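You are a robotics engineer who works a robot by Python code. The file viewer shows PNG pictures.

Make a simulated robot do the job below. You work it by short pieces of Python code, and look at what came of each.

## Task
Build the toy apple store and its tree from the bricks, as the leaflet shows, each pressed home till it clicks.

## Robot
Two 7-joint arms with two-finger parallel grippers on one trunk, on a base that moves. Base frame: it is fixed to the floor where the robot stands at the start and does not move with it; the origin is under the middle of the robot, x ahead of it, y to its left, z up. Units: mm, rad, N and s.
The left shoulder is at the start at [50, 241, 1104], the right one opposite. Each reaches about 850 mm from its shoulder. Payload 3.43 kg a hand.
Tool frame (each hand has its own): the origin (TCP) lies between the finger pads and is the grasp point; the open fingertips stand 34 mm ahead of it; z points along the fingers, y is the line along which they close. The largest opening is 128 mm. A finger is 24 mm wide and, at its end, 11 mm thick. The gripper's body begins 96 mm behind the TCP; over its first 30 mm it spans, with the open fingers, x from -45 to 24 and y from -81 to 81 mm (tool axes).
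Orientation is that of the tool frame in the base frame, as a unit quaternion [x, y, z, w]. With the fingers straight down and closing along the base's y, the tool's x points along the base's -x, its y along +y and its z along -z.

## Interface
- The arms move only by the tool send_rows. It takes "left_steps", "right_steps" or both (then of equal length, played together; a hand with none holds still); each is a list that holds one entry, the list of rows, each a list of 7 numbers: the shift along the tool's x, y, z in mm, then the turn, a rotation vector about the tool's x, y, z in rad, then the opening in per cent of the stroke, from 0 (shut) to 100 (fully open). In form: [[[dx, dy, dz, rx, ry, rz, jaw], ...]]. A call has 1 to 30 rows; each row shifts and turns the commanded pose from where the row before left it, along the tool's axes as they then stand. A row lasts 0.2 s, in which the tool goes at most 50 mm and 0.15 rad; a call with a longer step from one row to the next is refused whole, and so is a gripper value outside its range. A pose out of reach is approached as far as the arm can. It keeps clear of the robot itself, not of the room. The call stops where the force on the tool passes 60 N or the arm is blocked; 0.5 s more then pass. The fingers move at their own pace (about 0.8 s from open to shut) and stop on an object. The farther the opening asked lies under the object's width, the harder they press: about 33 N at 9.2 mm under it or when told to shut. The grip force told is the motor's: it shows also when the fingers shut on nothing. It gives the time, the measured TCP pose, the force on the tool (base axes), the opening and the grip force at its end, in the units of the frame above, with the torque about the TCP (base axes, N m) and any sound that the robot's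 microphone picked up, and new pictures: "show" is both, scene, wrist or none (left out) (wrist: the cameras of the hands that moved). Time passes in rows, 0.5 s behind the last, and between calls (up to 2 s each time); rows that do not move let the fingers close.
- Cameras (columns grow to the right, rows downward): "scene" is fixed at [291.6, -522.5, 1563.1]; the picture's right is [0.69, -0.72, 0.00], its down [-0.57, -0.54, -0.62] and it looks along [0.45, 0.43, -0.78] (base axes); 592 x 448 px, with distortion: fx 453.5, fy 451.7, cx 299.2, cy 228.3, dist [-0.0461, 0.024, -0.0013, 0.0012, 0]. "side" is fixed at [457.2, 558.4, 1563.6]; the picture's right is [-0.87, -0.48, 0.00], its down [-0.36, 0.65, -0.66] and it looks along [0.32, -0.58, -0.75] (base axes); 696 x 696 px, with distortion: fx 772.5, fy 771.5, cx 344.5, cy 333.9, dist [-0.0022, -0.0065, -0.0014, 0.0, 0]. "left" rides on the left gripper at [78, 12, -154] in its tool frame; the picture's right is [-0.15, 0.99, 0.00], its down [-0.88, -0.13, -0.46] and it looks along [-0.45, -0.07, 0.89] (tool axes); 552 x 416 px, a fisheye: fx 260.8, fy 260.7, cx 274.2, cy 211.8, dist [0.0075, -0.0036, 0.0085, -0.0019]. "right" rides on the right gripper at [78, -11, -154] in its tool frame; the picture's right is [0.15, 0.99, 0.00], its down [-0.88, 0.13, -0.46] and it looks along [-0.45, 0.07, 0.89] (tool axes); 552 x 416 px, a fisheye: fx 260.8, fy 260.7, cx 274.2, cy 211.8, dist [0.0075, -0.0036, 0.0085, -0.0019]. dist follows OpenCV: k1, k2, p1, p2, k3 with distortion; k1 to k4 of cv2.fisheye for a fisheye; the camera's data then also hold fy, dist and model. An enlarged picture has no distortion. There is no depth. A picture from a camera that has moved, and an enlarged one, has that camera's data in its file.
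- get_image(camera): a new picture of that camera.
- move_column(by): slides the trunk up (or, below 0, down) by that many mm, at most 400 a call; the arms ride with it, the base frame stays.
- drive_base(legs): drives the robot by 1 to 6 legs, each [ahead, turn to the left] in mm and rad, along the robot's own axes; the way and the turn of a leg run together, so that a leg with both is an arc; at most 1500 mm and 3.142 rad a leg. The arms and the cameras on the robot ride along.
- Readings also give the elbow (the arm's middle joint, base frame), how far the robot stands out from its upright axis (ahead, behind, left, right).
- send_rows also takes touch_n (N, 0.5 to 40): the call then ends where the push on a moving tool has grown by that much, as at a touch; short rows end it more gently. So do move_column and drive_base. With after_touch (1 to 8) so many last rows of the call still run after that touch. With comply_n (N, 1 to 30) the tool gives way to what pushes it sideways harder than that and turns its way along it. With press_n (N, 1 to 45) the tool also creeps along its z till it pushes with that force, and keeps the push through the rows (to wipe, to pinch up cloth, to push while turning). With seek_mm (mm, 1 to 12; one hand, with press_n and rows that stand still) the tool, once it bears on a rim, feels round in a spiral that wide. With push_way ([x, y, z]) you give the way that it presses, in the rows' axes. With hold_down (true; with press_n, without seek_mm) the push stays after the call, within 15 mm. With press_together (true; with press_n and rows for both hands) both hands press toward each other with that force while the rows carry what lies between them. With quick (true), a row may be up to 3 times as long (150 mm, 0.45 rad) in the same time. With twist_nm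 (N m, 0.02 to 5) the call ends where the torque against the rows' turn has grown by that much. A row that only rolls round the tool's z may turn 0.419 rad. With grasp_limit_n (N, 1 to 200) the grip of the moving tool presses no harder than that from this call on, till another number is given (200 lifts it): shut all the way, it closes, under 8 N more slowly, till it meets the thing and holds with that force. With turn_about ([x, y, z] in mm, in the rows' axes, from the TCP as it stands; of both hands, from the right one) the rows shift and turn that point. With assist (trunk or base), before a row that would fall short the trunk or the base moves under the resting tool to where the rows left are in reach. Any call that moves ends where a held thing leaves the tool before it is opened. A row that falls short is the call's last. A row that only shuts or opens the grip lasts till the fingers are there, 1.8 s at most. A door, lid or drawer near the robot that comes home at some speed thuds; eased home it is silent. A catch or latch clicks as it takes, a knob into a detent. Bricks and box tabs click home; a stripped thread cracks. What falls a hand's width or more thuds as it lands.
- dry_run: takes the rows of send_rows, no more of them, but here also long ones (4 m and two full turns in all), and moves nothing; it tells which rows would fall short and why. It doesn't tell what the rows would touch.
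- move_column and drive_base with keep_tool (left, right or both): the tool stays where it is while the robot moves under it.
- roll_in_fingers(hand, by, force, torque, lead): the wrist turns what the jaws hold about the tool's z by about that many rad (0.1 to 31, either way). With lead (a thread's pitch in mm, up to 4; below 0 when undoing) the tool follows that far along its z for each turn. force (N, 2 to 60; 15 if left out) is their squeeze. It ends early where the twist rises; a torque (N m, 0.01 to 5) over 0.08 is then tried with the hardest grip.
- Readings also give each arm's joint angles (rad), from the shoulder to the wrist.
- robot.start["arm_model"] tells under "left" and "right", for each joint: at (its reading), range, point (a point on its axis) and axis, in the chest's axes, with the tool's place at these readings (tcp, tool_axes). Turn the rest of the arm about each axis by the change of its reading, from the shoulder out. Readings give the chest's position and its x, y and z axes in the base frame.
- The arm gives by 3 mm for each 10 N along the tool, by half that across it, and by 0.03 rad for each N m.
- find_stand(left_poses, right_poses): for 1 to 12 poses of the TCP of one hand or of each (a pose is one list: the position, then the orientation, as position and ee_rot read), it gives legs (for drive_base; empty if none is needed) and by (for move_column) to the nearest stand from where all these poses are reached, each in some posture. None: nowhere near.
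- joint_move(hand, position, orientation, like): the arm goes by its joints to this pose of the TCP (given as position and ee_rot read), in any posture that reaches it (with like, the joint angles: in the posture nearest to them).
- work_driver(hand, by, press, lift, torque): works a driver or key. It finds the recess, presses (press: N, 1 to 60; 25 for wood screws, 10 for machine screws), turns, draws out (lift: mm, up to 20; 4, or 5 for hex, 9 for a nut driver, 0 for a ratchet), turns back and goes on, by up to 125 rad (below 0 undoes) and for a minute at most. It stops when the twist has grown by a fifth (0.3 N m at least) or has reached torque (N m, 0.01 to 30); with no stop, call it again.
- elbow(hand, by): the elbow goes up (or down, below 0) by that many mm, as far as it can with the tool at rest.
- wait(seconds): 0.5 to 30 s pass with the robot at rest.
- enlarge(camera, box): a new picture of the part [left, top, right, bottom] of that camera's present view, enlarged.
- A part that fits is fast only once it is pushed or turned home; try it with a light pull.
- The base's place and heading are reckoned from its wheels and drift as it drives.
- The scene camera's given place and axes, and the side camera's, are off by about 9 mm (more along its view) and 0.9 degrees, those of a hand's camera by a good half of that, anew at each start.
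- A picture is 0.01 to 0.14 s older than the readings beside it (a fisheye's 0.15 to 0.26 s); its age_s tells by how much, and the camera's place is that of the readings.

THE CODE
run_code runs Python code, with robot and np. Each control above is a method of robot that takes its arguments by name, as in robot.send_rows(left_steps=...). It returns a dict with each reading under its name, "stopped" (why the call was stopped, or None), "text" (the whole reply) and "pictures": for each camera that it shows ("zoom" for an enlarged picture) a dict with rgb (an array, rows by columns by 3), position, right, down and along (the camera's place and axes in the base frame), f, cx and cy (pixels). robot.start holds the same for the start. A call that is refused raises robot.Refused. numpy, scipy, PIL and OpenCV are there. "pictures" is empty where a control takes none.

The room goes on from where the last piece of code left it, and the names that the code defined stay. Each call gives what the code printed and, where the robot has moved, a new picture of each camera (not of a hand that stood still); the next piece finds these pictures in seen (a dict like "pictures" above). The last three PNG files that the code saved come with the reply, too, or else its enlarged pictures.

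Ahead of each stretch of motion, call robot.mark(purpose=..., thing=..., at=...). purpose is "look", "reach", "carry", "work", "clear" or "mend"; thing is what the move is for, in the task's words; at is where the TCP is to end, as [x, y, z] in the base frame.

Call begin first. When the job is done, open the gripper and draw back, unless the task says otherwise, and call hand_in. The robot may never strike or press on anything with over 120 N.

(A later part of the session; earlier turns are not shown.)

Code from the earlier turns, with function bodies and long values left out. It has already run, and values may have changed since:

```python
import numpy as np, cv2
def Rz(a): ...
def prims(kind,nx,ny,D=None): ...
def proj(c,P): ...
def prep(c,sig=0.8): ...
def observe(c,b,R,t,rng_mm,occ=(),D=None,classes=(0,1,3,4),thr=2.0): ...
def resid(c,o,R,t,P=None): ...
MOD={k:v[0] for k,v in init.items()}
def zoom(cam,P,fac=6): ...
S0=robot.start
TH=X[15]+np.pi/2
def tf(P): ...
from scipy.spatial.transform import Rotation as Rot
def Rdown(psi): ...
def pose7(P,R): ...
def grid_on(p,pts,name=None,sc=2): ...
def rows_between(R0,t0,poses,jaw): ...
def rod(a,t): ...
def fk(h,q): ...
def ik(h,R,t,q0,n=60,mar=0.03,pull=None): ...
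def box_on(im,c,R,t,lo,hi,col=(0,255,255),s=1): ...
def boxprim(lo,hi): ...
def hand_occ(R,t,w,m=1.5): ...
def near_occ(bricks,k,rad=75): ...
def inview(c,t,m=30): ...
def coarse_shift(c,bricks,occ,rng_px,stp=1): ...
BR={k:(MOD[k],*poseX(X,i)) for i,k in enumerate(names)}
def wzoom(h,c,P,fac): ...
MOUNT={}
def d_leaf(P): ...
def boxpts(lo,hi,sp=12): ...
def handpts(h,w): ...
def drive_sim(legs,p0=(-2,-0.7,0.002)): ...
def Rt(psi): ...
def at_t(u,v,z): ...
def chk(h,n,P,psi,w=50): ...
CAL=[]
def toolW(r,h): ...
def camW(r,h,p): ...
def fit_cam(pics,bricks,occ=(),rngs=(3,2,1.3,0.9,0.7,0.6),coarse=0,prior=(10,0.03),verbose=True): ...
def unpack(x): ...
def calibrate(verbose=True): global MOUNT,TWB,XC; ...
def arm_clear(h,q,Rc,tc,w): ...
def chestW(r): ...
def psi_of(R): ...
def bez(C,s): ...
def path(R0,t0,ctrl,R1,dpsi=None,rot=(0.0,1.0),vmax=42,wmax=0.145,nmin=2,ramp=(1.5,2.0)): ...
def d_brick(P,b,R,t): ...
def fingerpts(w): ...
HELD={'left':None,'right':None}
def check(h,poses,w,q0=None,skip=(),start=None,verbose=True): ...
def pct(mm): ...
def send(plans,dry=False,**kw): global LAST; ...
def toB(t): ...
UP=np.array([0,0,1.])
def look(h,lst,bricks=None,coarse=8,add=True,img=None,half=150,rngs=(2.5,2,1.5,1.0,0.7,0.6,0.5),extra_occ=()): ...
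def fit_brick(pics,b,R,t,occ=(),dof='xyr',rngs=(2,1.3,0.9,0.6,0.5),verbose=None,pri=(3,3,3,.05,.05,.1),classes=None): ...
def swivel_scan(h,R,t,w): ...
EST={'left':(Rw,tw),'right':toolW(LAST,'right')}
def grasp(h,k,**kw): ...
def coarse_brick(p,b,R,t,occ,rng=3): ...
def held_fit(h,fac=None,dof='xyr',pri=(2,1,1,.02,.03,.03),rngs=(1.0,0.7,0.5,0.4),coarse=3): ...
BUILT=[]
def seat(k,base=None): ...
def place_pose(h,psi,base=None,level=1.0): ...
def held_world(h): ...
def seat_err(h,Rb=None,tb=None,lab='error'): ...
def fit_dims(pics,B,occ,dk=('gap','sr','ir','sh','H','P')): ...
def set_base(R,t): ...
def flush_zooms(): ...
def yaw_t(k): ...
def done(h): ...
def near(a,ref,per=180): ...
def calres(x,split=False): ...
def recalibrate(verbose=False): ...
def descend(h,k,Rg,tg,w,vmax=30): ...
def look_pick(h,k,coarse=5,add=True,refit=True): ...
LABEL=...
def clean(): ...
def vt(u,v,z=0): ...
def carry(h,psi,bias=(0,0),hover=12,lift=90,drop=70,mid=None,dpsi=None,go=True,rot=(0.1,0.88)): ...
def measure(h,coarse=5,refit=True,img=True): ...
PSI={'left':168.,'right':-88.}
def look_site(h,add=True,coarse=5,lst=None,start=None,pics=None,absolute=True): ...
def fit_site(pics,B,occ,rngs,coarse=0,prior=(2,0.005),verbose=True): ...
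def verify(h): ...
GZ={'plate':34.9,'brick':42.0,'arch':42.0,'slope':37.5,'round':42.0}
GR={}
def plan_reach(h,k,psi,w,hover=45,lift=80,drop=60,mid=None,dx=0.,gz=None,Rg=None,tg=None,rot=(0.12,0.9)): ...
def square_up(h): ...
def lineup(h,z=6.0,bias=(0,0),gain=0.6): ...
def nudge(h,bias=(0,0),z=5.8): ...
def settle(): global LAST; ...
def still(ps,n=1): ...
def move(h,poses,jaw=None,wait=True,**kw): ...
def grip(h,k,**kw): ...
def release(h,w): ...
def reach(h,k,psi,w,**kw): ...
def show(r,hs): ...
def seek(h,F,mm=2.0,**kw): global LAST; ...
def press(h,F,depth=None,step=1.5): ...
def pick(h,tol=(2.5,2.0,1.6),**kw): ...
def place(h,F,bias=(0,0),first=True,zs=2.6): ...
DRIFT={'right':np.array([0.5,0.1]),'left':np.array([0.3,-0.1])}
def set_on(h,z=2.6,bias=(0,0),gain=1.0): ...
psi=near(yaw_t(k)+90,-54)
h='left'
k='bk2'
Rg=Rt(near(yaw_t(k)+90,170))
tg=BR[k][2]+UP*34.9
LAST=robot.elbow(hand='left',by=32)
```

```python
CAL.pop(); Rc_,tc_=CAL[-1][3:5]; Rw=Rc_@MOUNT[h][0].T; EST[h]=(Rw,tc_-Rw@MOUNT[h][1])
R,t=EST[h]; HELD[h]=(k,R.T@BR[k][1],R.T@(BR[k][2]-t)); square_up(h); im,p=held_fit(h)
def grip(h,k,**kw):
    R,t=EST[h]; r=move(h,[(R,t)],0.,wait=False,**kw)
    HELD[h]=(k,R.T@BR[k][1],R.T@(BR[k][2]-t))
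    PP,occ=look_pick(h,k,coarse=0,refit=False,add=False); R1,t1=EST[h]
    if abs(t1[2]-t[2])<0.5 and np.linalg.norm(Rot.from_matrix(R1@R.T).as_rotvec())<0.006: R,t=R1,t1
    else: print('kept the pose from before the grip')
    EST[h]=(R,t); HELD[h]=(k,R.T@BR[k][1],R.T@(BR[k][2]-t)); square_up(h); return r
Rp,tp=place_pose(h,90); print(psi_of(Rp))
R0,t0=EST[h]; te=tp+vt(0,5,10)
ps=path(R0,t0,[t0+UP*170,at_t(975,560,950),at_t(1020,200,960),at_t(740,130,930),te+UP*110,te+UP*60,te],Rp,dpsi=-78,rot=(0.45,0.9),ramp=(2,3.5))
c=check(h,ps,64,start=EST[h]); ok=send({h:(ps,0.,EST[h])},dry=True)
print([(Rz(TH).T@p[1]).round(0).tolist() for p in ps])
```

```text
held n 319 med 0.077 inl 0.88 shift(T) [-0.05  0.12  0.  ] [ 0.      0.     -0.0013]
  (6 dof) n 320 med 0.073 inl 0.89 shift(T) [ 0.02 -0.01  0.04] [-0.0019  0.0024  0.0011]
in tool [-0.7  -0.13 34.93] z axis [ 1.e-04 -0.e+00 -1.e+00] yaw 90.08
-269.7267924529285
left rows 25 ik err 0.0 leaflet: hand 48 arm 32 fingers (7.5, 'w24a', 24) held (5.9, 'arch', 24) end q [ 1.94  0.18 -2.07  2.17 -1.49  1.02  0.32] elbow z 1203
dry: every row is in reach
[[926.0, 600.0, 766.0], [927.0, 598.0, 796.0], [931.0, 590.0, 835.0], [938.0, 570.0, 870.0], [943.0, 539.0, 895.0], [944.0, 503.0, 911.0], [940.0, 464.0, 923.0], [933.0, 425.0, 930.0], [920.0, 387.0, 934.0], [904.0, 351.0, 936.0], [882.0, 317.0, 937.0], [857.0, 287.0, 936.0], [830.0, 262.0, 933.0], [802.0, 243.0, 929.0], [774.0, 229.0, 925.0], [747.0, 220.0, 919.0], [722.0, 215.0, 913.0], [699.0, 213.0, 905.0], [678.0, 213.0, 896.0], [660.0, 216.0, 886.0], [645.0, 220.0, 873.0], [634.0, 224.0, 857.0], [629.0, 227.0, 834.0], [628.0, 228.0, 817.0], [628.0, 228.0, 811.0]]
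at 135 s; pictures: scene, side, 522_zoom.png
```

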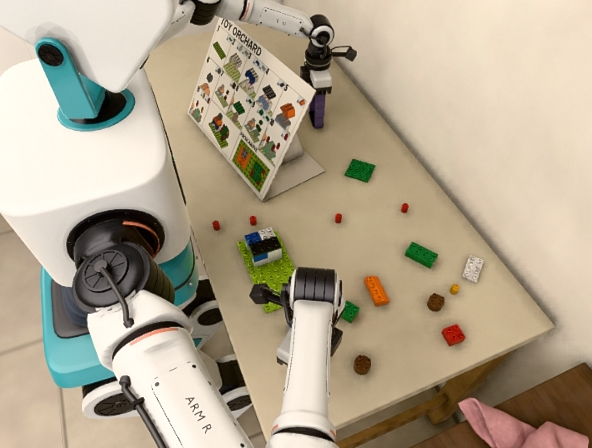

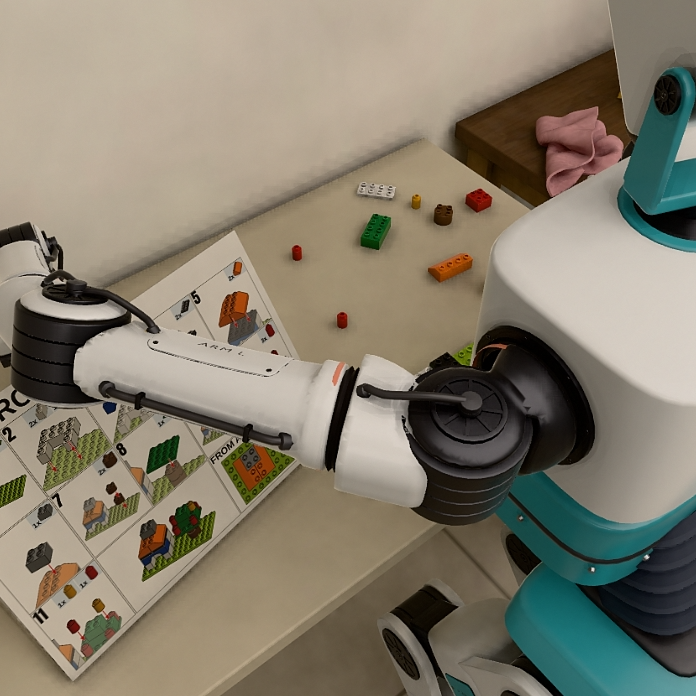

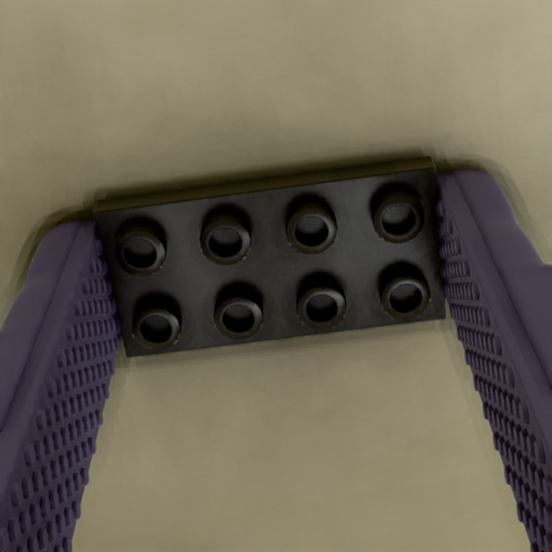

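```python
assert ok
robot.mark(purpose='carry',thing=LABEL[k],at=toB(tp))
r=move(h,ps); PSI[h]=90.
print(place(h,28,bias=(0,0.2)))
```

```text
left T [629.  227.5 809.6] psi 90.6 F [0.6, 0.3, 0.2] M [-0.01, 0.0, 0.0] w 62.7 33.0 q [ 1.91  0.19 -2.06  2.17 -1.51  1.04  0.33] t 140.3  
site: n 3221 med 0.22 px inl 0.90
build vs loose [('r2', [-2.0, -0.2])]
left at [627.52 227.38 809.69] last step 0.01 vision - reading [-1.39 -0.11 -0.29] [-0.0007 -0.0002 -0.0011]
held n 319 med 0.073 inl 0.95 shift(T) [-0.02 -0.    0.  ] [ 0.      0.     -0.0002]
  (6 dof) n 317 med 0.074 inl 0.95 shift(T) [ 0.01  0.09 -0.2 ] [0.0022 0.0028 0.0011]
in tool [-0.7  -0.11 34.93] z axis [ 1.e-04 -0.e+00 -1.e+00] yaw 90.09
error u,v,z [1.33 4.68 8.8 ] yaw 0.0045 tilt [0.0032 0.0012]
left T [627.1 221.6 807.8] psi 90.1 F [-0.3, -0.6, -0.7] M [0.02, -0.01, -0.01] w 62.7 32.6 q [ 1.9   0.17 -2.06  2.15 -1.51  1.04  0.33] t 141.6  
site: n 3070 med 0.21 px inl 0.89
build vs loose [('r2', [0.1, -0.2])]
left at [626.3  221.76 807.18] last step 0.02 vision - reading [-0.77  0.17 -0.61] [-0.0001 -0.0014 -0.001 ]
error u,v,z [ 0.06 -0.72  6.29] yaw -0.0042 tilt [0.002  0.0006]
left T [625.5 223.7 803.9] psi 90.1 F [0.2, 0.3, 0.3] M [0.02, 0.03, 0.0] w 62.7 33.5 q [ 1.9   0.17 -2.06  2.16 -1.52  1.04  0.34] t 142.9  
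force [-0.03, 0.24, 0.2]
site: n 3082 med 0.22 px inl 0.90
build vs loose [('r2', [-0.4, 0.4])]
left at [625.84 223.03 804.64] last step 0.02 vision - reading [ 0.3  -0.63  0.75] [-0.0008 -0.0024 -0.0028]
error u,v,z [-0.03  0.16  3.75] yaw -0.0060 tilt [0.0027 0.0002]
left T [626.6 223.9 800.2] psi 90.2 F [0.6, -1.2, 2.5] M [0.03, -0.07, -0.03] w 62.7 32.7 q [ 1.89  0.17 -2.07  2.16 -1.54  1.03  0.35] t 146.1 stopped in row 11 (left hand): the force on the tool changed by as much as  click
HEARD click
site: n 3056 med 0.22 px inl 0.89
build vs loose [('r2', [0.9, -0.0])]
left at [626.62 223.   800.64] last step 0.01 vision - reading [-0.01 -0.9   0.46] [ 0.0002 -0.0039 -0.0017]
by the hand: u,v,z [ 0.02  0.09 -0.25] yaw -0.0033 tilt [-0.0022  0.0015]
from the seat, free n 286 med 0.061 inl 0.95 shift(T) [ 0.05  0.22 -0.47] [-0.001   0.0013 -0.0007]
height only n 286 med 0.078 inl 0.97 shift(T) [ 0.    0.   -0.01] [0. 0. 0.]
error u,v,z [ 0.02  0.09 -0.25] yaw -0.0033 tilt [-0.0022  0.0015]
('click', -0.25, -0.01)
at 146 s; pictures: scene, left, side, a.png
```

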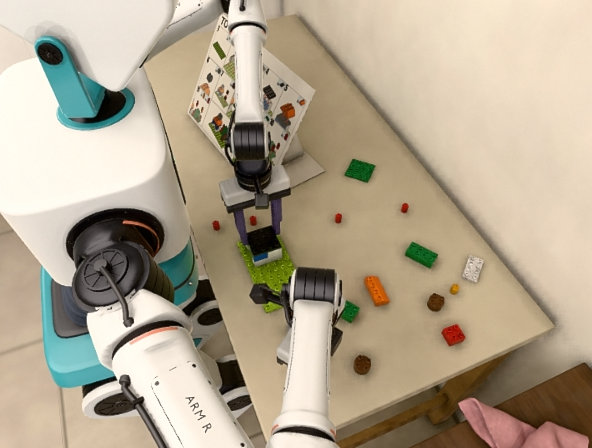

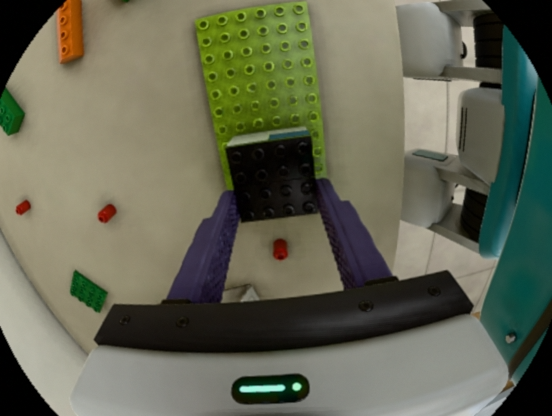

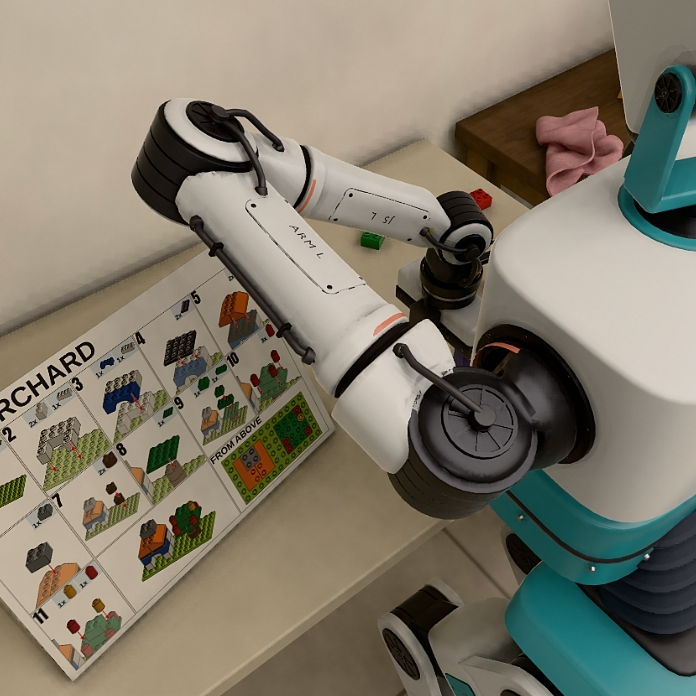

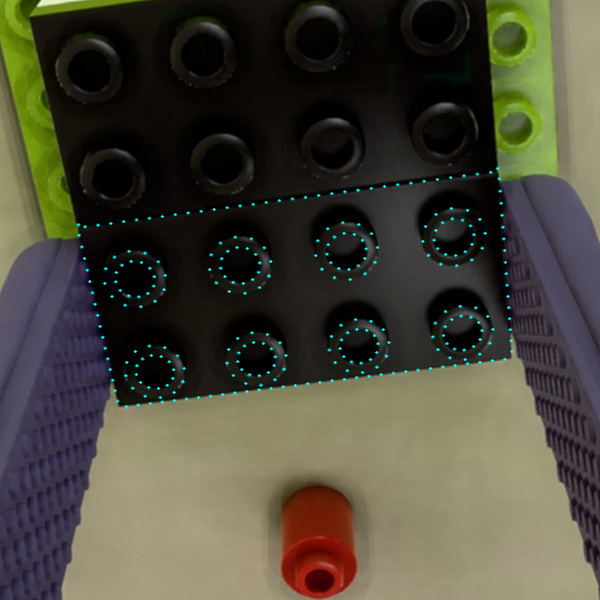

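```python
release(h,75)
k='g44'; psi=near(yaw_t(k),134,90)
r=reach(h,k,psi,75,hover=65,lift=110,drop=70,mid=[at_t(800,170,890),at_t(980,230,900)])
print(arm_clear('left',LAST['left_joint angles'],*chestW(LAST),75))
recalibrate()
h='right'
r=pick(h)
```

```text
left T [625.9 224.1 800.7] psi 90.2 F [-0.8, 1.0, 0.0] M [0.01, 0.03, -0.01] w 74.7 0.0 q [ 1.89  0.17 -2.07  2.16 -1.54  1.03  0.35] t 146.9  
left rows 14 ik err 0.0 leaflet: hand 62 arm 67 fingers (5.6, 'bk2', 0) held (999, '') end q [ 1.71  0.3  -2.06  0.98 -1.2   1.28 -0.19] elbow z 1136
dry: every row is in reach
left T [946.5 360.8 819.6] psi 133.6 F [-0.2, 0.0, 0.4] M [0.03, 0.0, 0.02] w 74.7 0.2 q [ 1.7   0.3  -2.05  0.98 -1.21  1.29 -0.19] t 150.2  
(np.float64(59.90631236313782), np.float64(63.25376697548491), array([ 845.93242163,  189.27588027, 1131.8482152 ]))
coarse [-0.7 -1.5] 1.55
fit_cam n 3835 med px 0.43 inl 0.70 dx [1.19 0.57 0.62] [-0.0061  0.0028 -0.0001]
right vision - reading [ 0.84 -0.03  1.02] [-0.0067  0.0001 -0.0001]
or2 n 276 med 0.080 inl 0.94 shift(T) [ 0.04 -0.03  0.  ] [ 0.      0.     -0.0002]
right at [609.78 -89.54 803.28] or2 in tool [-1.19  1.36 82.12] ['grey', 'g22', 'or1', 'base']
right rows 5 ik err 0.0 leaflet: hand 400 arm 438 fingers (5.1, 'or2', 2) held (999, '') end q [ 1.64  1.34 -2.12  2.42 -1.94  1.25 -1.08] elbow z 1097
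right T [611.7 -89.2 756.7] psi -53.8 F [1.0, 0.0, 1.0] M [0.02, -0.01, 0.02] w 73.6 0.0 q [ 1.61  1.33 -2.1   2.42 -1.94  1.25 -1.07] t 151.9  
coarse [0. 0.] 1.37
fit_cam n 3469 med px 0.41 inl 0.73 dx [0.32 1.23 0.37] [-0.0062  0.0024 -0.0005]
right vision - reading [-0.19  0.21  0.8 ] [-0.0066 -0.0003 -0.0005]
right at [611.26 -89.09 757.76] or2 in tool [-0.79 -0.29 36.6 ] ['grey', 'g22', 'or1', 'base']
to go in tool axes [-0.88 -0.42 -0.91] force [-0.04, -0.03, 0.08]
right T [611.5 -89.3 757. ] psi -53.8 F [-0.2, 0.4, 0.3] M [-0.01, 0.0, 0.0] w 62.8 33.0 q [ 1.61  1.34 -2.1   2.42 -1.94  1.25 -1.07] t 153.5  
fit_cam n 2680 med px 0.42 inl 0.70 dx [0.38 1.53 0.51] [-0.0086  0.0028 -0.0001]
right vision - reading [-0.14  0.17  1.11] [-0.009  -0.0009 -0.0001]
right at [611.41 -89.09 758.07] or2 in tool [-0.62 -0.37 36.91] ['grey', 'g22', 'or1', 'base']
held n 279 med 0.062 inl 0.98 shift(T) [-0.    0.11  0.  ] [0.     0.     0.0014]
  (6 dof) n 279 med 0.042 inl 0.98 shift(T) [-0.09  0.09  0.28] [-0.0009 -0.0039  0.0009]
in tool [-0.96 -0.06 36.92] z axis [-0.0048 -0.     -1.    ] yaw 89.92
at 154 s; pictures: scene, right, left, side, a.png
```

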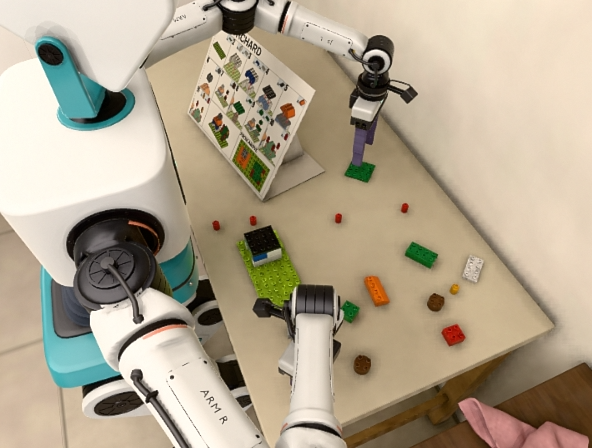

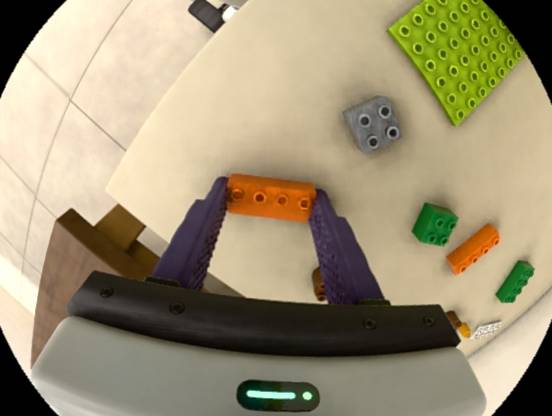

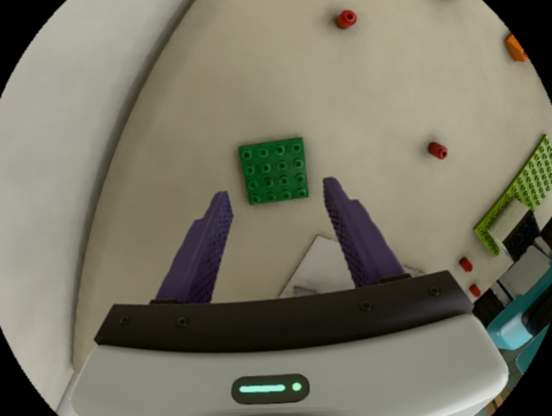

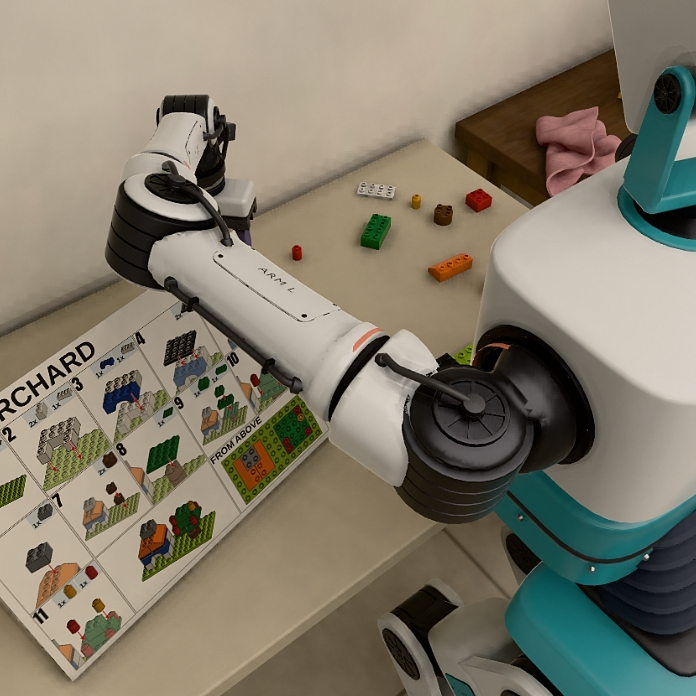

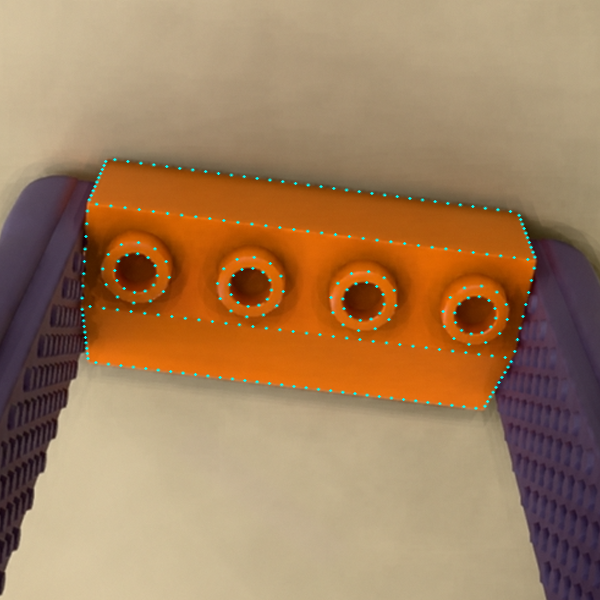

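```python
def base_by_scene():
    z=zoom('scene',BR['base'][2]+UP*15,3.6); clean(); prep(z)
    oc=[(prims(*MOD[j]),*BR[j][1:]) for j in BUILT]
    b,R,t=BR['base']; t=coarse_brick(z,b,R,t,oc,4)
    R1,t1=fit_brick([z],b,R,t,oc,dof='xyr',rngs=(1.3,1,0.8,0.6)); o=observe(z,b,R1,t1,0.6,oc); e=np.abs(resid(z,o,R1,t1))
    print('base by scene: shift',(Rz(TH).T@(t1-BR['base'][2])).round(2),'turn %.4f'%Rot.from_matrix(R1@BR['base'][1].T).as_rotvec()[2],'med %.2f'%np.median(e),len(e))
    if np.median(e)<0.16: set_base(R1,t1)
base_by_scene()
def carry(h,psi,bias=(0,0),hover=12,lift=90,drop=70,mid=None,dpsi=None,go=True,rot=(0.1,0.88),out=(0,0)):
    k=HELD[h][0]; Rp,tp=place_pose(h,psi); R0,t0=EST[h]; te=tp+vt(*bias,hover)
    if dpsi is None: dpsi=psi-near(psi_of(R0),PSI[h],360)
    ctrl=[t0+UP*lift*0.6,t0+UP*lift+vt(*out)]+(mid or [])+[te+UP*drop,te+UP*drop*0.7,te]
    ps=path(R0,t0,ctrl,Rp,dpsi=dpsi,rot=rot,ramp=(2,3.0))
    w=LAST[h+'_grip_width']+1
    c=check(h,ps,w,start=EST[h]); ok=send({h:(ps,0.,EST[h])},dry=True); print('end psi %.1f'%psi_of(Rp))
    if not go: print([(Rz(TH).T@p[1]).round(0).tolist() for p in ps]); return
    assert ok and c['arm']>18 and c['hand']>20 and c['held']>2.9 and c['fing']>2.9 and c['ik']<2
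    robot.mark(purpose='carry',thing=LABEL[k],at=toB(tp))
    r=move(h,ps); PSI[h]=psi; return r
r=carry(h,-90,hover=8,lift=65,drop=45,out=(70,0),mid=[at_t(680,80,860)])
print(place(h,28))
```

```text
base by scene: shift [-1.53 -0.66  0.  ] turn 0.0014 med 0.33 1286
right rows 12 ik err 0.0 leaflet: hand 155 arm 212 fingers (7.5, 'bk1', 11) held (3.9, 'bk1', 11) end q [ 1.67  0.21 -1.82  2.11 -1.6   1.33  0.3 ] elbow z 1126
dry: every row is in reach
end psi -89.9
right T [626.9 191.8 820.3] psi -89.4 F [0.3, -0.8, 0.2] M [0.0, 0.0, 0.01] w 62.8 33.3 q [ 1.68  0.22 -1.82  2.12 -1.6   1.31  0.29] t 156.3  
site: n 2510 med 0.31 px inl 0.84
build vs loose [('r1', [-1.5, 0.7]), ('r2', [-1.4, 0.9])]
right at [626.71 191.82 820.68] last step 0.02 vision - reading [-0.15  0.29  0.32] [ 0.0003 -0.0001 -0.0009]
held n 274 med 0.088 inl 0.93 shift(T) [-0.    0.01  0.  ] [ 0.      0.     -0.0002]
  (6 dof) n 275 med 0.065 inl 0.97 shift(T) [-0.03  0.11  0.37] [-0.0077 -0.0016 -0.0004]
in tool [-0.94 -0.07 36.92] z axis [-0.0048 -0.     -1.    ] yaw 89.93
error u,v,z [ 1.09 -1.22 11.39] yaw 0.0072 tilt [ 0.003  -0.0118]
right T [625.4 192.3 814.9] psi -90.0 F [0.6, -0.5, -0.4] M [0.02, 0.02, -0.01] w 62.8 33.1 q [ 1.67  0.21 -1.84  2.12 -1.61  1.32  0.32] t 157.7  
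site: n 2462 med 0.29 px inl 0.84
build vs loose [('r1', [-0.1, -0.1]), ('r2', [0.1, 0.1])]
right at [624.81 192.04 814.66] last step 0.04 vision - reading [-0.63 -0.52 -0.19] [-0.0004 -0.0032  0.0002]
error u,v,z [-0.61 -1.44  5.39] yaw -0.0017 tilt [-0.0024  0.    ]
right T [625.6 193.7 812.2] psi -90.0 F [-0.7, -0.7, 0.8] M [0.0, 0.02, 0.04] w 62.8 33.0 q [ 1.67  0.2  -1.84  2.11 -1.62  1.31  0.31] t 159.1  
force [-0.15, -0.73, 1.2]
site: n 2260 med 0.29 px inl 0.85
build vs loose [('r1', [0.2, 0.2]), ('r2', [0.2, 0.4])]
right at [625.68 193.75 812.4 ] last step 0.01 vision - reading [ 0.03 -0.1   0.25] [ 0.0015 -0.0019 -0.0001]
error u,v,z [ 0.03 -0.07  3.13] yaw -0.0020 tilt [-0.0018  0.0009]
right T [625.6 193.4 809.1] psi -90.0 F [0.3, -0.2, 1.0] M [0.03, -0.06, 0.0] w 62.8 32.7 q [ 1.66  0.2  -1.84  2.11 -1.63  1.31  0.32] t 162.4 stopped in row 12 (right hand): the force on the tool changed by as much as click
HEARD click
site: n 2239 med 0.29 px inl 0.86
build vs loose [('r1', [0.3, 0.3]), ('r2', [0.4, 0.5])]
right at [626.   194.13 808.8 ] last step 0.04 vision - reading [ 0.38  0.73 -0.25] [-0.0003 -0.0025 -0.0003]
by the hand: u,v,z [ 0.11 -0.02 -0.47] yaw -0.0022 tilt [-0.0045 -0.0007]
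from the seat, free n 277 med 0.047 inl 0.98 shift(T) [0.03 0.08 0.08] [-0.005  -0.0003 -0.0015]
height only n 276 med 0.067 inl 0.98 shift(T) [ 0.    0.   -0.09] [0. 0. 0.]
error u,v,z [ 0.11 -0.02 -0.47] yaw -0.0022 tilt [-0.0045 -0.0007]
('click', -0.47, -0.09)
at 162 s; pictures: scene, right, side, a.png
```

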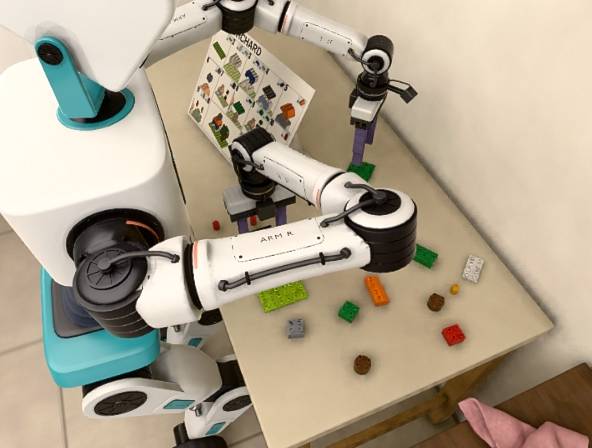

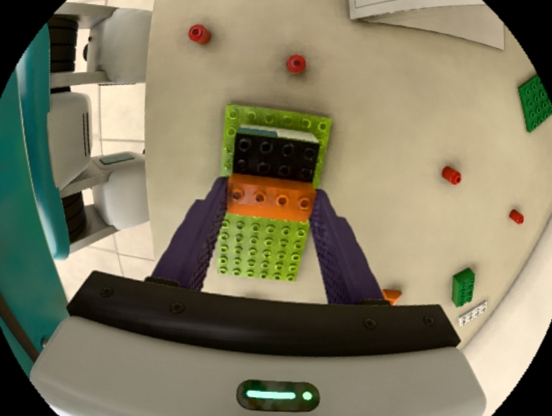

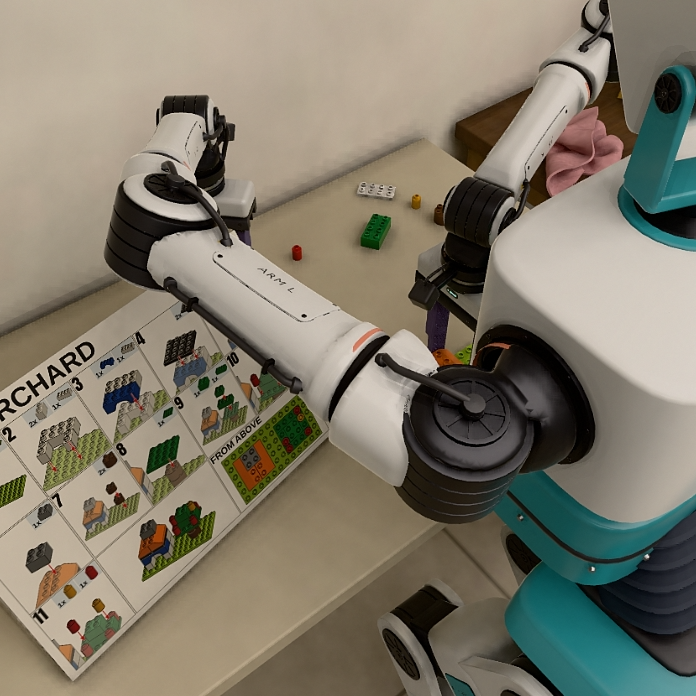

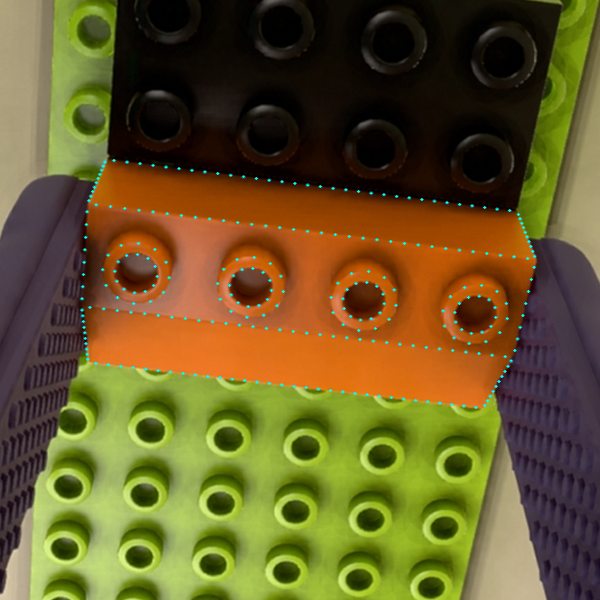

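```python
def look_pick(h,k,coarse=5,add=True,refit=True):
    R,t=toolW(LAST,h); tb=BR[k][2]
    c=camW(LAST,h,S0['pictures'][h]); cand=[]
    for j,(b,Rb,tj) in BR.items():
        if j==k or j in BUILT or j=='base' or any(x and x[0]==j for x in HELD.values()): continue
        u,v=proj(c,tj); d=np.linalg.norm(tj-tb)
        if 40<u<512 and 15<v<265 and d>50 and not(abs(u-276)<75 and v>175): cand.append((d+(90 if b[1]==1 else 0),j))
    cand.sort(); lst=[(k,2.0),(k,5 if MOD[k][1]<=2 else 4)]+[(j,4.5) for d,j in cand[:5]]
    loose=[j for j in BR if j not in BUILT and j!='base']
    if HELD[h] and len(cand)<2: print('too little to go by'); return None,None
    Rw,tw,PP,occ=look(h,lst,bricks=loose,coarse=coarse,add=add,rngs=(2.5,1.6,1.0,1.0,0.7,0.5),extra_occ=[(prims(*MOD[j])[:1],*BR[j][1:]) for j in BUILT]); EST[h]=(Rw,tw)
    print(h,'at',(Rz(TH).T@tw).round(2),k,'in tool',(Rw.T@(BR[k][2]-tw)).round(2),[j for d,j in cand[:5]])
    return PP,occ
release(h,74)
k='or1'; psi=near(yaw_t(k)+90,-185)
r=reach(h,k,psi,76,lift=55,drop=40)
r=pick(h)
print(psi_of(place_pose(h,-90)[0]))
r=carry(h,-90,bias=(0,6),hover=11,lift=100,drop=95)
print(place(h,28,bias=(0,0.2)))
```

```text
right T [625.8 193.2 808.7] psi -90.0 F [-0.6, 0.9, 0.3] M [0.02, 0.01, 0.03] w 73.7 0.0 q [ 1.66  0.2  -1.84  2.11 -1.63  1.31  0.32] t 163.2  
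right rows 16 ik err 0.0 leaflet: hand 143 arm 211 fingers (2.2, 'or2', 1) held (999, '') end q [ 1.66  0.64 -1.89  1.71 -1.53  1.3   1.12] elbow z 1120
dry: every row is in reach
right T [814.   21.7 803. ] psi 175.1 F [-0.1, 0.3, 0.3] M [-0.03, -0.01, 0.02] w 73.7 0.0 q [ 1.66  0.65 -1.88  1.7  -1.53  1.31  1.1 ] t 167.0  
coarse [ 1.3 -0.7] 1.61
fit_cam n 2102 med px 0.30 inl 0.84 dx [-0.17  1.4  -0.21] [-0.0009 -0.0005  0.0008]
right vision - reading [-0.59  1.06 -0.28] [-0.0006 -0.0008  0.0008]
right at [813.28  22.37 802.94] or1 in tool [ 0.38 -0.36 81.77] ['br1', 'g24', 'br2', 'red22', 'yel']
right rows 5 ik err 0.0 leaflet: hand 286 arm 298 fingers (5.2, 'or1', 2) held (999, '') end q [ 1.58  0.62 -1.91  1.67 -1.6   1.23  1.12] elbow z 1095
right T [812.5  24.5 758.6] psi 174.6 F [0.4, -0.8, 1.0] M [0.02, 0.01, -0.01] w 73.7 0.1 q [ 1.57  0.62 -1.92  1.66 -1.61  1.22  1.13] t 168.8  
coarse [-1.2  0.6] 1.43
fit_cam n 1672 med px 0.31 inl 0.81 dx [-0.27 -1.09 -0.52] [ 0.0004 -0.0011  0.0008]
right vision - reading [ 0.32 -1.05 -0.59] [ 0.0008 -0.0008  0.0008]
right at [812.79  23.25 758.33] or1 in tool [ 0.57  0.23 37.17] ['br1', 'g24', 'red22', 'r3']
to go in tool axes [ 0.61  0.28 -0.34] force [0.21, -0.32, -0.53]
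right T [812.6  24.3 759. ] psi 174.6 F [-0.2, 0.7, -0.2] M [0.04, 0.01, 0.01] w 62.7 33.1 q [ 1.57  0.62 -1.92  1.66 -1.61  1.22  1.13] t 170.4  
fit_cam n 1186 med px 0.33 inl 0.80 dx [-0.25 -1.22 -0.28] [ 0.0007 -0.0009  0.0007]
right vision - reading [ 0.33 -1.12 -0.33] [ 0.001  -0.0005  0.0007]
right at [812.93  23.13 758.69] or1 in tool [ 0.42  0.13 37.53] ['br1', 'g24', 'red22', 'r3']
held n 267 med 0.074 inl 0.88 shift(T) [0.1 0.1 0. ] [0.     0.     0.0075]
  (6 dof) n 267 med 0.054 inl 0.96 shift(T) [-0.02  0.   -0.  ] [ 0.0047 -0.0109 -0.0028]
in tool [ 0.31 -0.08 37.53] z axis [ 7.e-04  0.e+00 -1.e+00] yaw -90.43
-90.23123054069306
right rows 17 ik err 0.0 leaflet: hand 120 arm 190 fingers (9.6, 'or2', 16) held (6.5, 'or2', 15) end q [ 1.66  0.09 -1.8   2.01 -1.59  1.33  0.33] elbow z 1127
dry: every row is in reach
end psi -90.2
right T [627.3 230.4 821.8] psi -90.1 F [0.1, -0.1, 0.2] M [0.02, -0.03, -0.01] w 62.7 32.7 q [ 1.66  0.1  -1.79  2.02 -1.58  1.34  0.33] t 174.1  
site: n 2163 med 0.28 px inl 0.88
build vs loose [('r1', [-1.3, 0.2]), ('r2', [-1.4, 0.2])]
right at [624.92 229.31 821.7 ] last step 0.01 vision - reading [-2.39 -1.04 -0.26] [-0.0013  0.0006 -0.0038]
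held n 266 med 0.091 inl 0.95 shift(T) [-0.04  0.08  0.  ] [ 0.      0.     -0.0002]
  (6 dof) n 266 med 0.055 inl 0.94 shift(T) [-0.02  0.1   0.2 ] [ 0.0109  0.0076 -0.0035]
in tool [ 0.39 -0.12 37.53] z axis [ 7.e-04 -0.e+00 -1.e+00] yaw -90.42
error u,v,z [ 0.3   4.62 11.81] yaw -0.0013 tilt [-0.0009 -0.0041]
right T [625.  225.6 816.2] psi -90.1 F [-0.3, -0.5, -0.7] M [-0.03, 0.0, -0.01] w 62.7 33.0 q [ 1.66  0.1  -1.8   2.02 -1.59  1.34  0.33] t 175.6  
site: n 2309 med 0.31 px inl 0.86
build vs loose [('r1', [0.0, -0.1]), ('r2', [0.0, 0.0])]
right at [624.72 225.57 814.89] last step 0.01 vision - reading [-0.16 -0.04 -1.36] [-0.0018 -0.0012 -0.0034]
error u,v,z [-0.04  0.6   5.  ] yaw -0.0009 tilt [0.0029 0.0047]
right T [625.1 224.3 812.6] psi -90.1 F [-0.3, -0.3, 2.1] M [-0.04, -0.02, 0.0] w 62.7 32.8 q [ 1.65  0.1  -1.81  2.02 -1.6   1.33  0.33] t 176.9  
force [-0.43, -0.74, 3.05]
site: n 2310 med 0.30 px inl 0.84
build vs loose [('r1', [0.0, 0.4]), ('r2', [0.1, 0.6])]
right at [624.77 225.37 813.21] last step 0.01 vision - reading [-0.35  1.07  0.65] [-0.0024 -0.     -0.004 ]
error u,v,z [ 0.02 -0.1   3.32] yaw -0.0014 tilt [0.0013 0.0048]
right T [624.5 226.  811.1] psi -90.1 F [-0.5, 0.8, 0.6] M [0.05, -0.1, -0.04] w 62.7 32.6 q [ 1.66  0.1  -1.82  2.02 -1.6   1.31  0.33] t 180.1 stopped in row 11 (right hand): the force on the tool changed by as much as click
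HEARD click
site: n 2184 med 0.28 px inl 0.88
build vs loose [('r1', [0.7, 0.6]), ('r2', [0.7, 0.6])]
right at [625.45 225.83 809.85] last step 0.01 vision - reading [ 0.95 -0.16 -1.2 ] [ 0.0004 -0.0025 -0.0036]
by the hand: u,v,z [ 0.09 -0.13 -0.04] yaw -0.0010 tilt [-0.0012  0.002 ]
from the seat, free n 264 med 0.057 inl 0.94 shift(T) [ 0.02 -0.06  0.01] [ 0.0071  0.0041 -0.0043]
height only n 266 med 0.058 inl 0.93 shift(T) [0.  0.  0.1] [0. 0. 0.]
error u,v,z [ 0.09 -0.13 -0.04] yaw -0.0010 tilt [-0.0012  0.002 ]
('click', -0.04, 0.1)
at 180 s; pictures: scene, right, side, a.png
```

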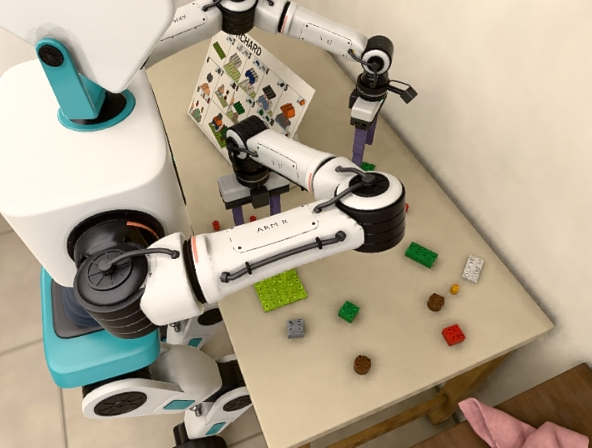

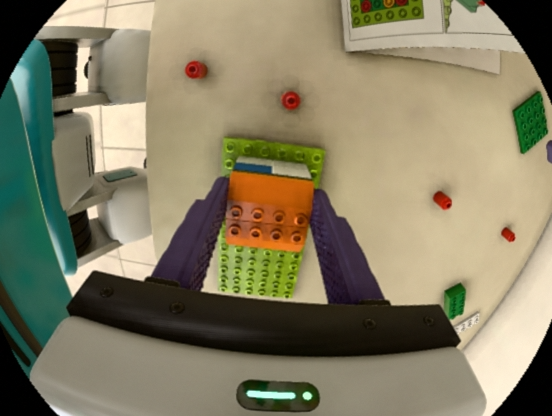

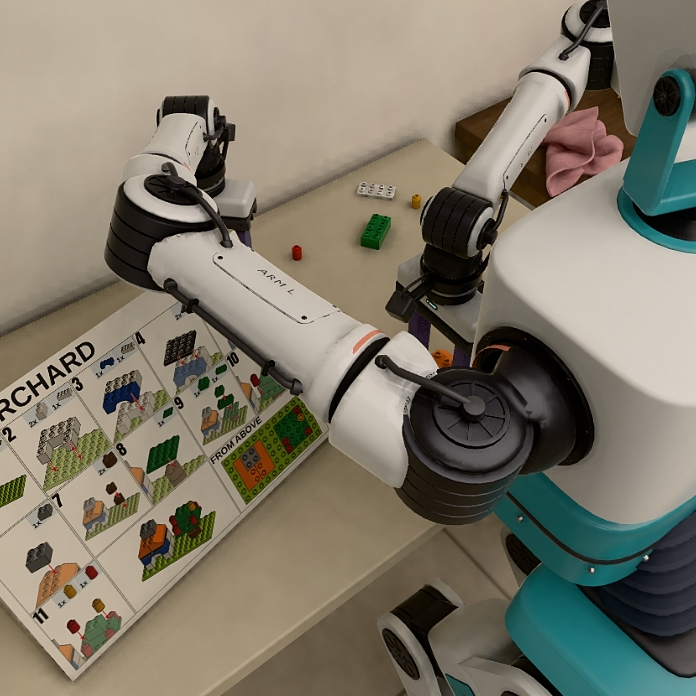

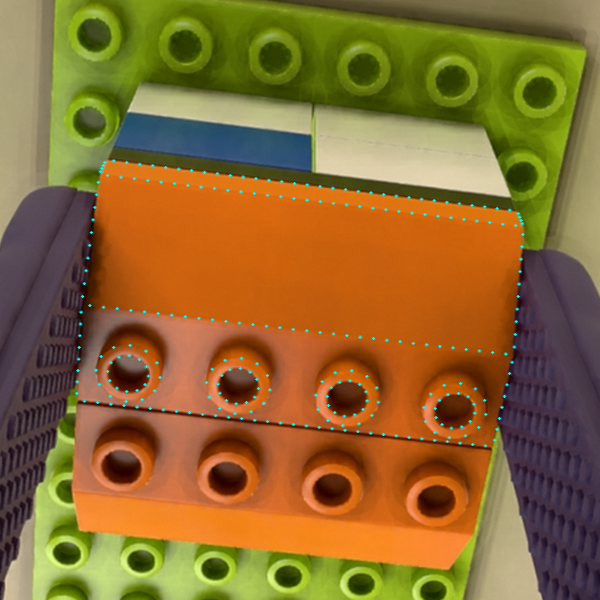

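```python
release(h,74)
GZ['brick']=42.4; GZ['round']=42.4
k='grey'; psi=near(yaw_t(k),-107,90)
r=reach(h,k,psi,44,hover=38,lift=60,drop=40,mid=[at_t(665,70,850)])
r=pick(h)
r=carry(h,-90,hover=7.5,lift=75,drop=40,out=(50,20),mid=[at_t(660,110,880)])
print(place(h,22))
```

```text
right T [625.6 225.5 809.5] psi -90.1 F [1.2, -0.4, -0.3] M [-0.04, 0.0, -0.01] w 73.9 0.0 q [ 1.66  0.1  -1.83  2.02 -1.6   1.31  0.33] t 180.8  
right rows 9 ik err 0.0 leaflet: hand 122 arm 193 fingers (4.8, 'or1', 1) held (999, '') end q [ 1.7   0.94 -1.99  2.46 -1.77  1.31  0.24] elbow z 1118
dry: every row is in reach
right T [619.9   2.1 801. ] psi -107.0 F [-0.1, -0.1, -0.3] M [-0.01, -0.02, 0.03] w 43.7 0.0 q [ 1.68  0.96 -1.97  2.46 -1.77  1.33  0.22] t 183.1  
coarse [-0.7  0.7] 1.6
fit_cam n 1862 med px 0.38 inl 0.75 dx [1.87 0.26 0.74] [ 0.0023  0.0036 -0.0011]
right vision - reading [0.88 1.1  0.75] [ 0.0006  0.0042 -0.0011]
right at [621.02   3.31 801.91] grey in tool [ 2.47 -0.12 80.74] ['g22', 'br2', 'br1', 'red22']
right rows 4 ik err 0.0 leaflet: hand 272 arm 346 fingers (6.2, 'grey', 2) held (999, '') end q [ 1.59  0.91 -2.03  2.41 -1.9   1.27  0.26] elbow z 1095
right T [622.2   6.  762.4] psi -107.4 F [0.3, -0.5, -0.3] M [0.01, 0.01, 0.01] w 43.7 0.1 q [ 1.61  0.92 -2.04  2.41 -1.89  1.26  0.26] t 184.7  
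coarse [0.  0.6] 1.44
fit_cam n 1242 med px 0.43 inl 0.78 dx [0.52 1.05 0.9 ] [-0.0007  0.0017 -0.0006]
right vision - reading [-0.19  0.98  1.02] [-0.0013  0.0012 -0.0006]
right at [621.74   6.88 763.38] grey in tool [-1.48  0.06 42.22] ['g22', 'red22']
to go in tool axes [-1.44 -0.02 -0.18] force [0.23, 0.46, -0.28]
right T [621.9   5.9 762.4] psi -107.4 F [-0.9, -0.5, -1.0] M [0.05, -0.01, -0.02] w 30.5 33.1 q [ 1.61  0.92 -2.04  2.41 -1.89  1.26  0.26] t 186.0  
fit_cam n 849 med px 0.39 inl 0.74 dx [0.51 1.14 1.69] [ 0.0007  0.0027 -0.0007]
right vision - reading [-0.48  1.19  1.77] [-0.0004  0.0028 -0.0007]
right at [621.45   7.1  764.13] grey in tool [-1.61  0.48 42.96] ['g22', 'red22']
kept the pose from before the grip
held n 197 med 0.065 inl 0.96 shift(T) [0.06 0.09 0.  ] [0.     0.     0.0002]
  (6 dof) n 197 med 0.065 inl 0.96 shift(T) [ 0.01 -0.14 -0.25] [-0.0033 -0.0029  0.0009]
in tool [-1.54 -0.08 42.22] z axis [ 0.001 -0.    -1.   ] yaw 179.99
right rows 10 ik err 0.0 leaflet: hand 140 arm 200 fingers (11.6, 'or1', 9) held (3.4, 'or1', 9) end q [ 1.74  0.17 -1.77  2.03 -1.5   1.35  0.25] elbow z 1143
dry: every row is in reach
end psi -89.8
right T [641.2 210.  841.4] psi -89.8 F [0.3, 0.0, 0.6] M [0.0, 0.0, 0.01] w 30.5 33.1 q [ 1.71  0.18 -1.77  2.04 -1.52  1.35  0.25] t 188.5  
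site: n 1959 med 0.28 px inl 0.83
build vs loose [('r1', [-0.5, -0.1]), ('r2', [-0.2, -0.1]), ('r3', [-1.1, 0.3])]
right at [640.61 210.99 841.25] last step 0.00 vision - reading [-0.52  0.94  0.  ] [ 0.     -0.0028 -0.0022]
held n 194 med 0.061 inl 0.96 shift(T) [-0.09  0.07  0.  ] [ 0.  0. -0.]
  (6 dof) n 194 med 0.053 inl 0.96 shift(T) [-0.    0.12  0.25] [ 0.0019 -0.0021  0.0006]
in tool [-1.46 -0.17 42.22] z axis [ 0.001 -0.    -1.   ] yaw 179.99
error u,v,z [-0.51 -0.6   7.47] yaw -0.0023 tilt [ 0.0024 -0.0024]
right T [641.2 211.5 837.1] psi -89.8 F [-1.1, 0.4, 2.8] M [-0.01, 0.0, 0.02] w 30.5 33.0 q [ 1.71  0.17 -1.78  2.03 -1.53  1.34  0.25] t 189.8  
force [-0.23, -0.08, 2.95]
site: n 1969 med 0.28 px inl 0.84
build vs loose [('r1', [0.0, -0.0]), ('r2', [0.3, 0.1]), ('r3', [-0.7, 0.7])]
right at [640.95 211.65 837.17] last step 0.01 vision - reading [-0.21  0.17  0.02] [ 0.0014 -0.0022 -0.0019]
error u,v,z [-0.11 -0.03  3.38] yaw -0.0020 tilt [ 0.0013 -0.0027]
right T [642.3 213.3 833.9] psi -89.8 F [-0.4, 0.0, 1.3] M [-0.02, -0.01, 0.03] w 30.5 32.7 q [ 1.7   0.17 -1.78  2.03 -1.54  1.34  0.25] t 192.9 stopped in row 11 (right hand): the force on the tool changed by as much as click
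HEARD click
site: n 1995 med 0.30 px inl 0.85
build vs loose [('r1', [1.3, 1.3]), ('r2', [1.6, 1.4]), ('r3', [0.6, 1.6])]
right at [642.3  213.2  833.74] last step 0.01 vision - reading [-0.05 -0.09 -0.21] [-0.0004 -0.0018 -0.0009]
by the hand: u,v,z [-0.09  0.04 -0.04] yaw -0.0010 tilt [ 0.0018 -0.0008]
from the seat, free n 195 med 0.051 inl 0.94 shift(T) [-0.04  0.14  0.13] [ 0.0041 -0.0015  0.0007]
height only n 195 med 0.063 inl 0.92 shift(T) [ 0.    0.   -0.11] [0. 0. 0.]
error u,v,z [-0.09  0.04 -0.04] yaw -0.0010 tilt [ 0.0018 -0.0008]
('click', -0.04, -0.11)
at 193 s; pictures: scene, right, side, a.png
```

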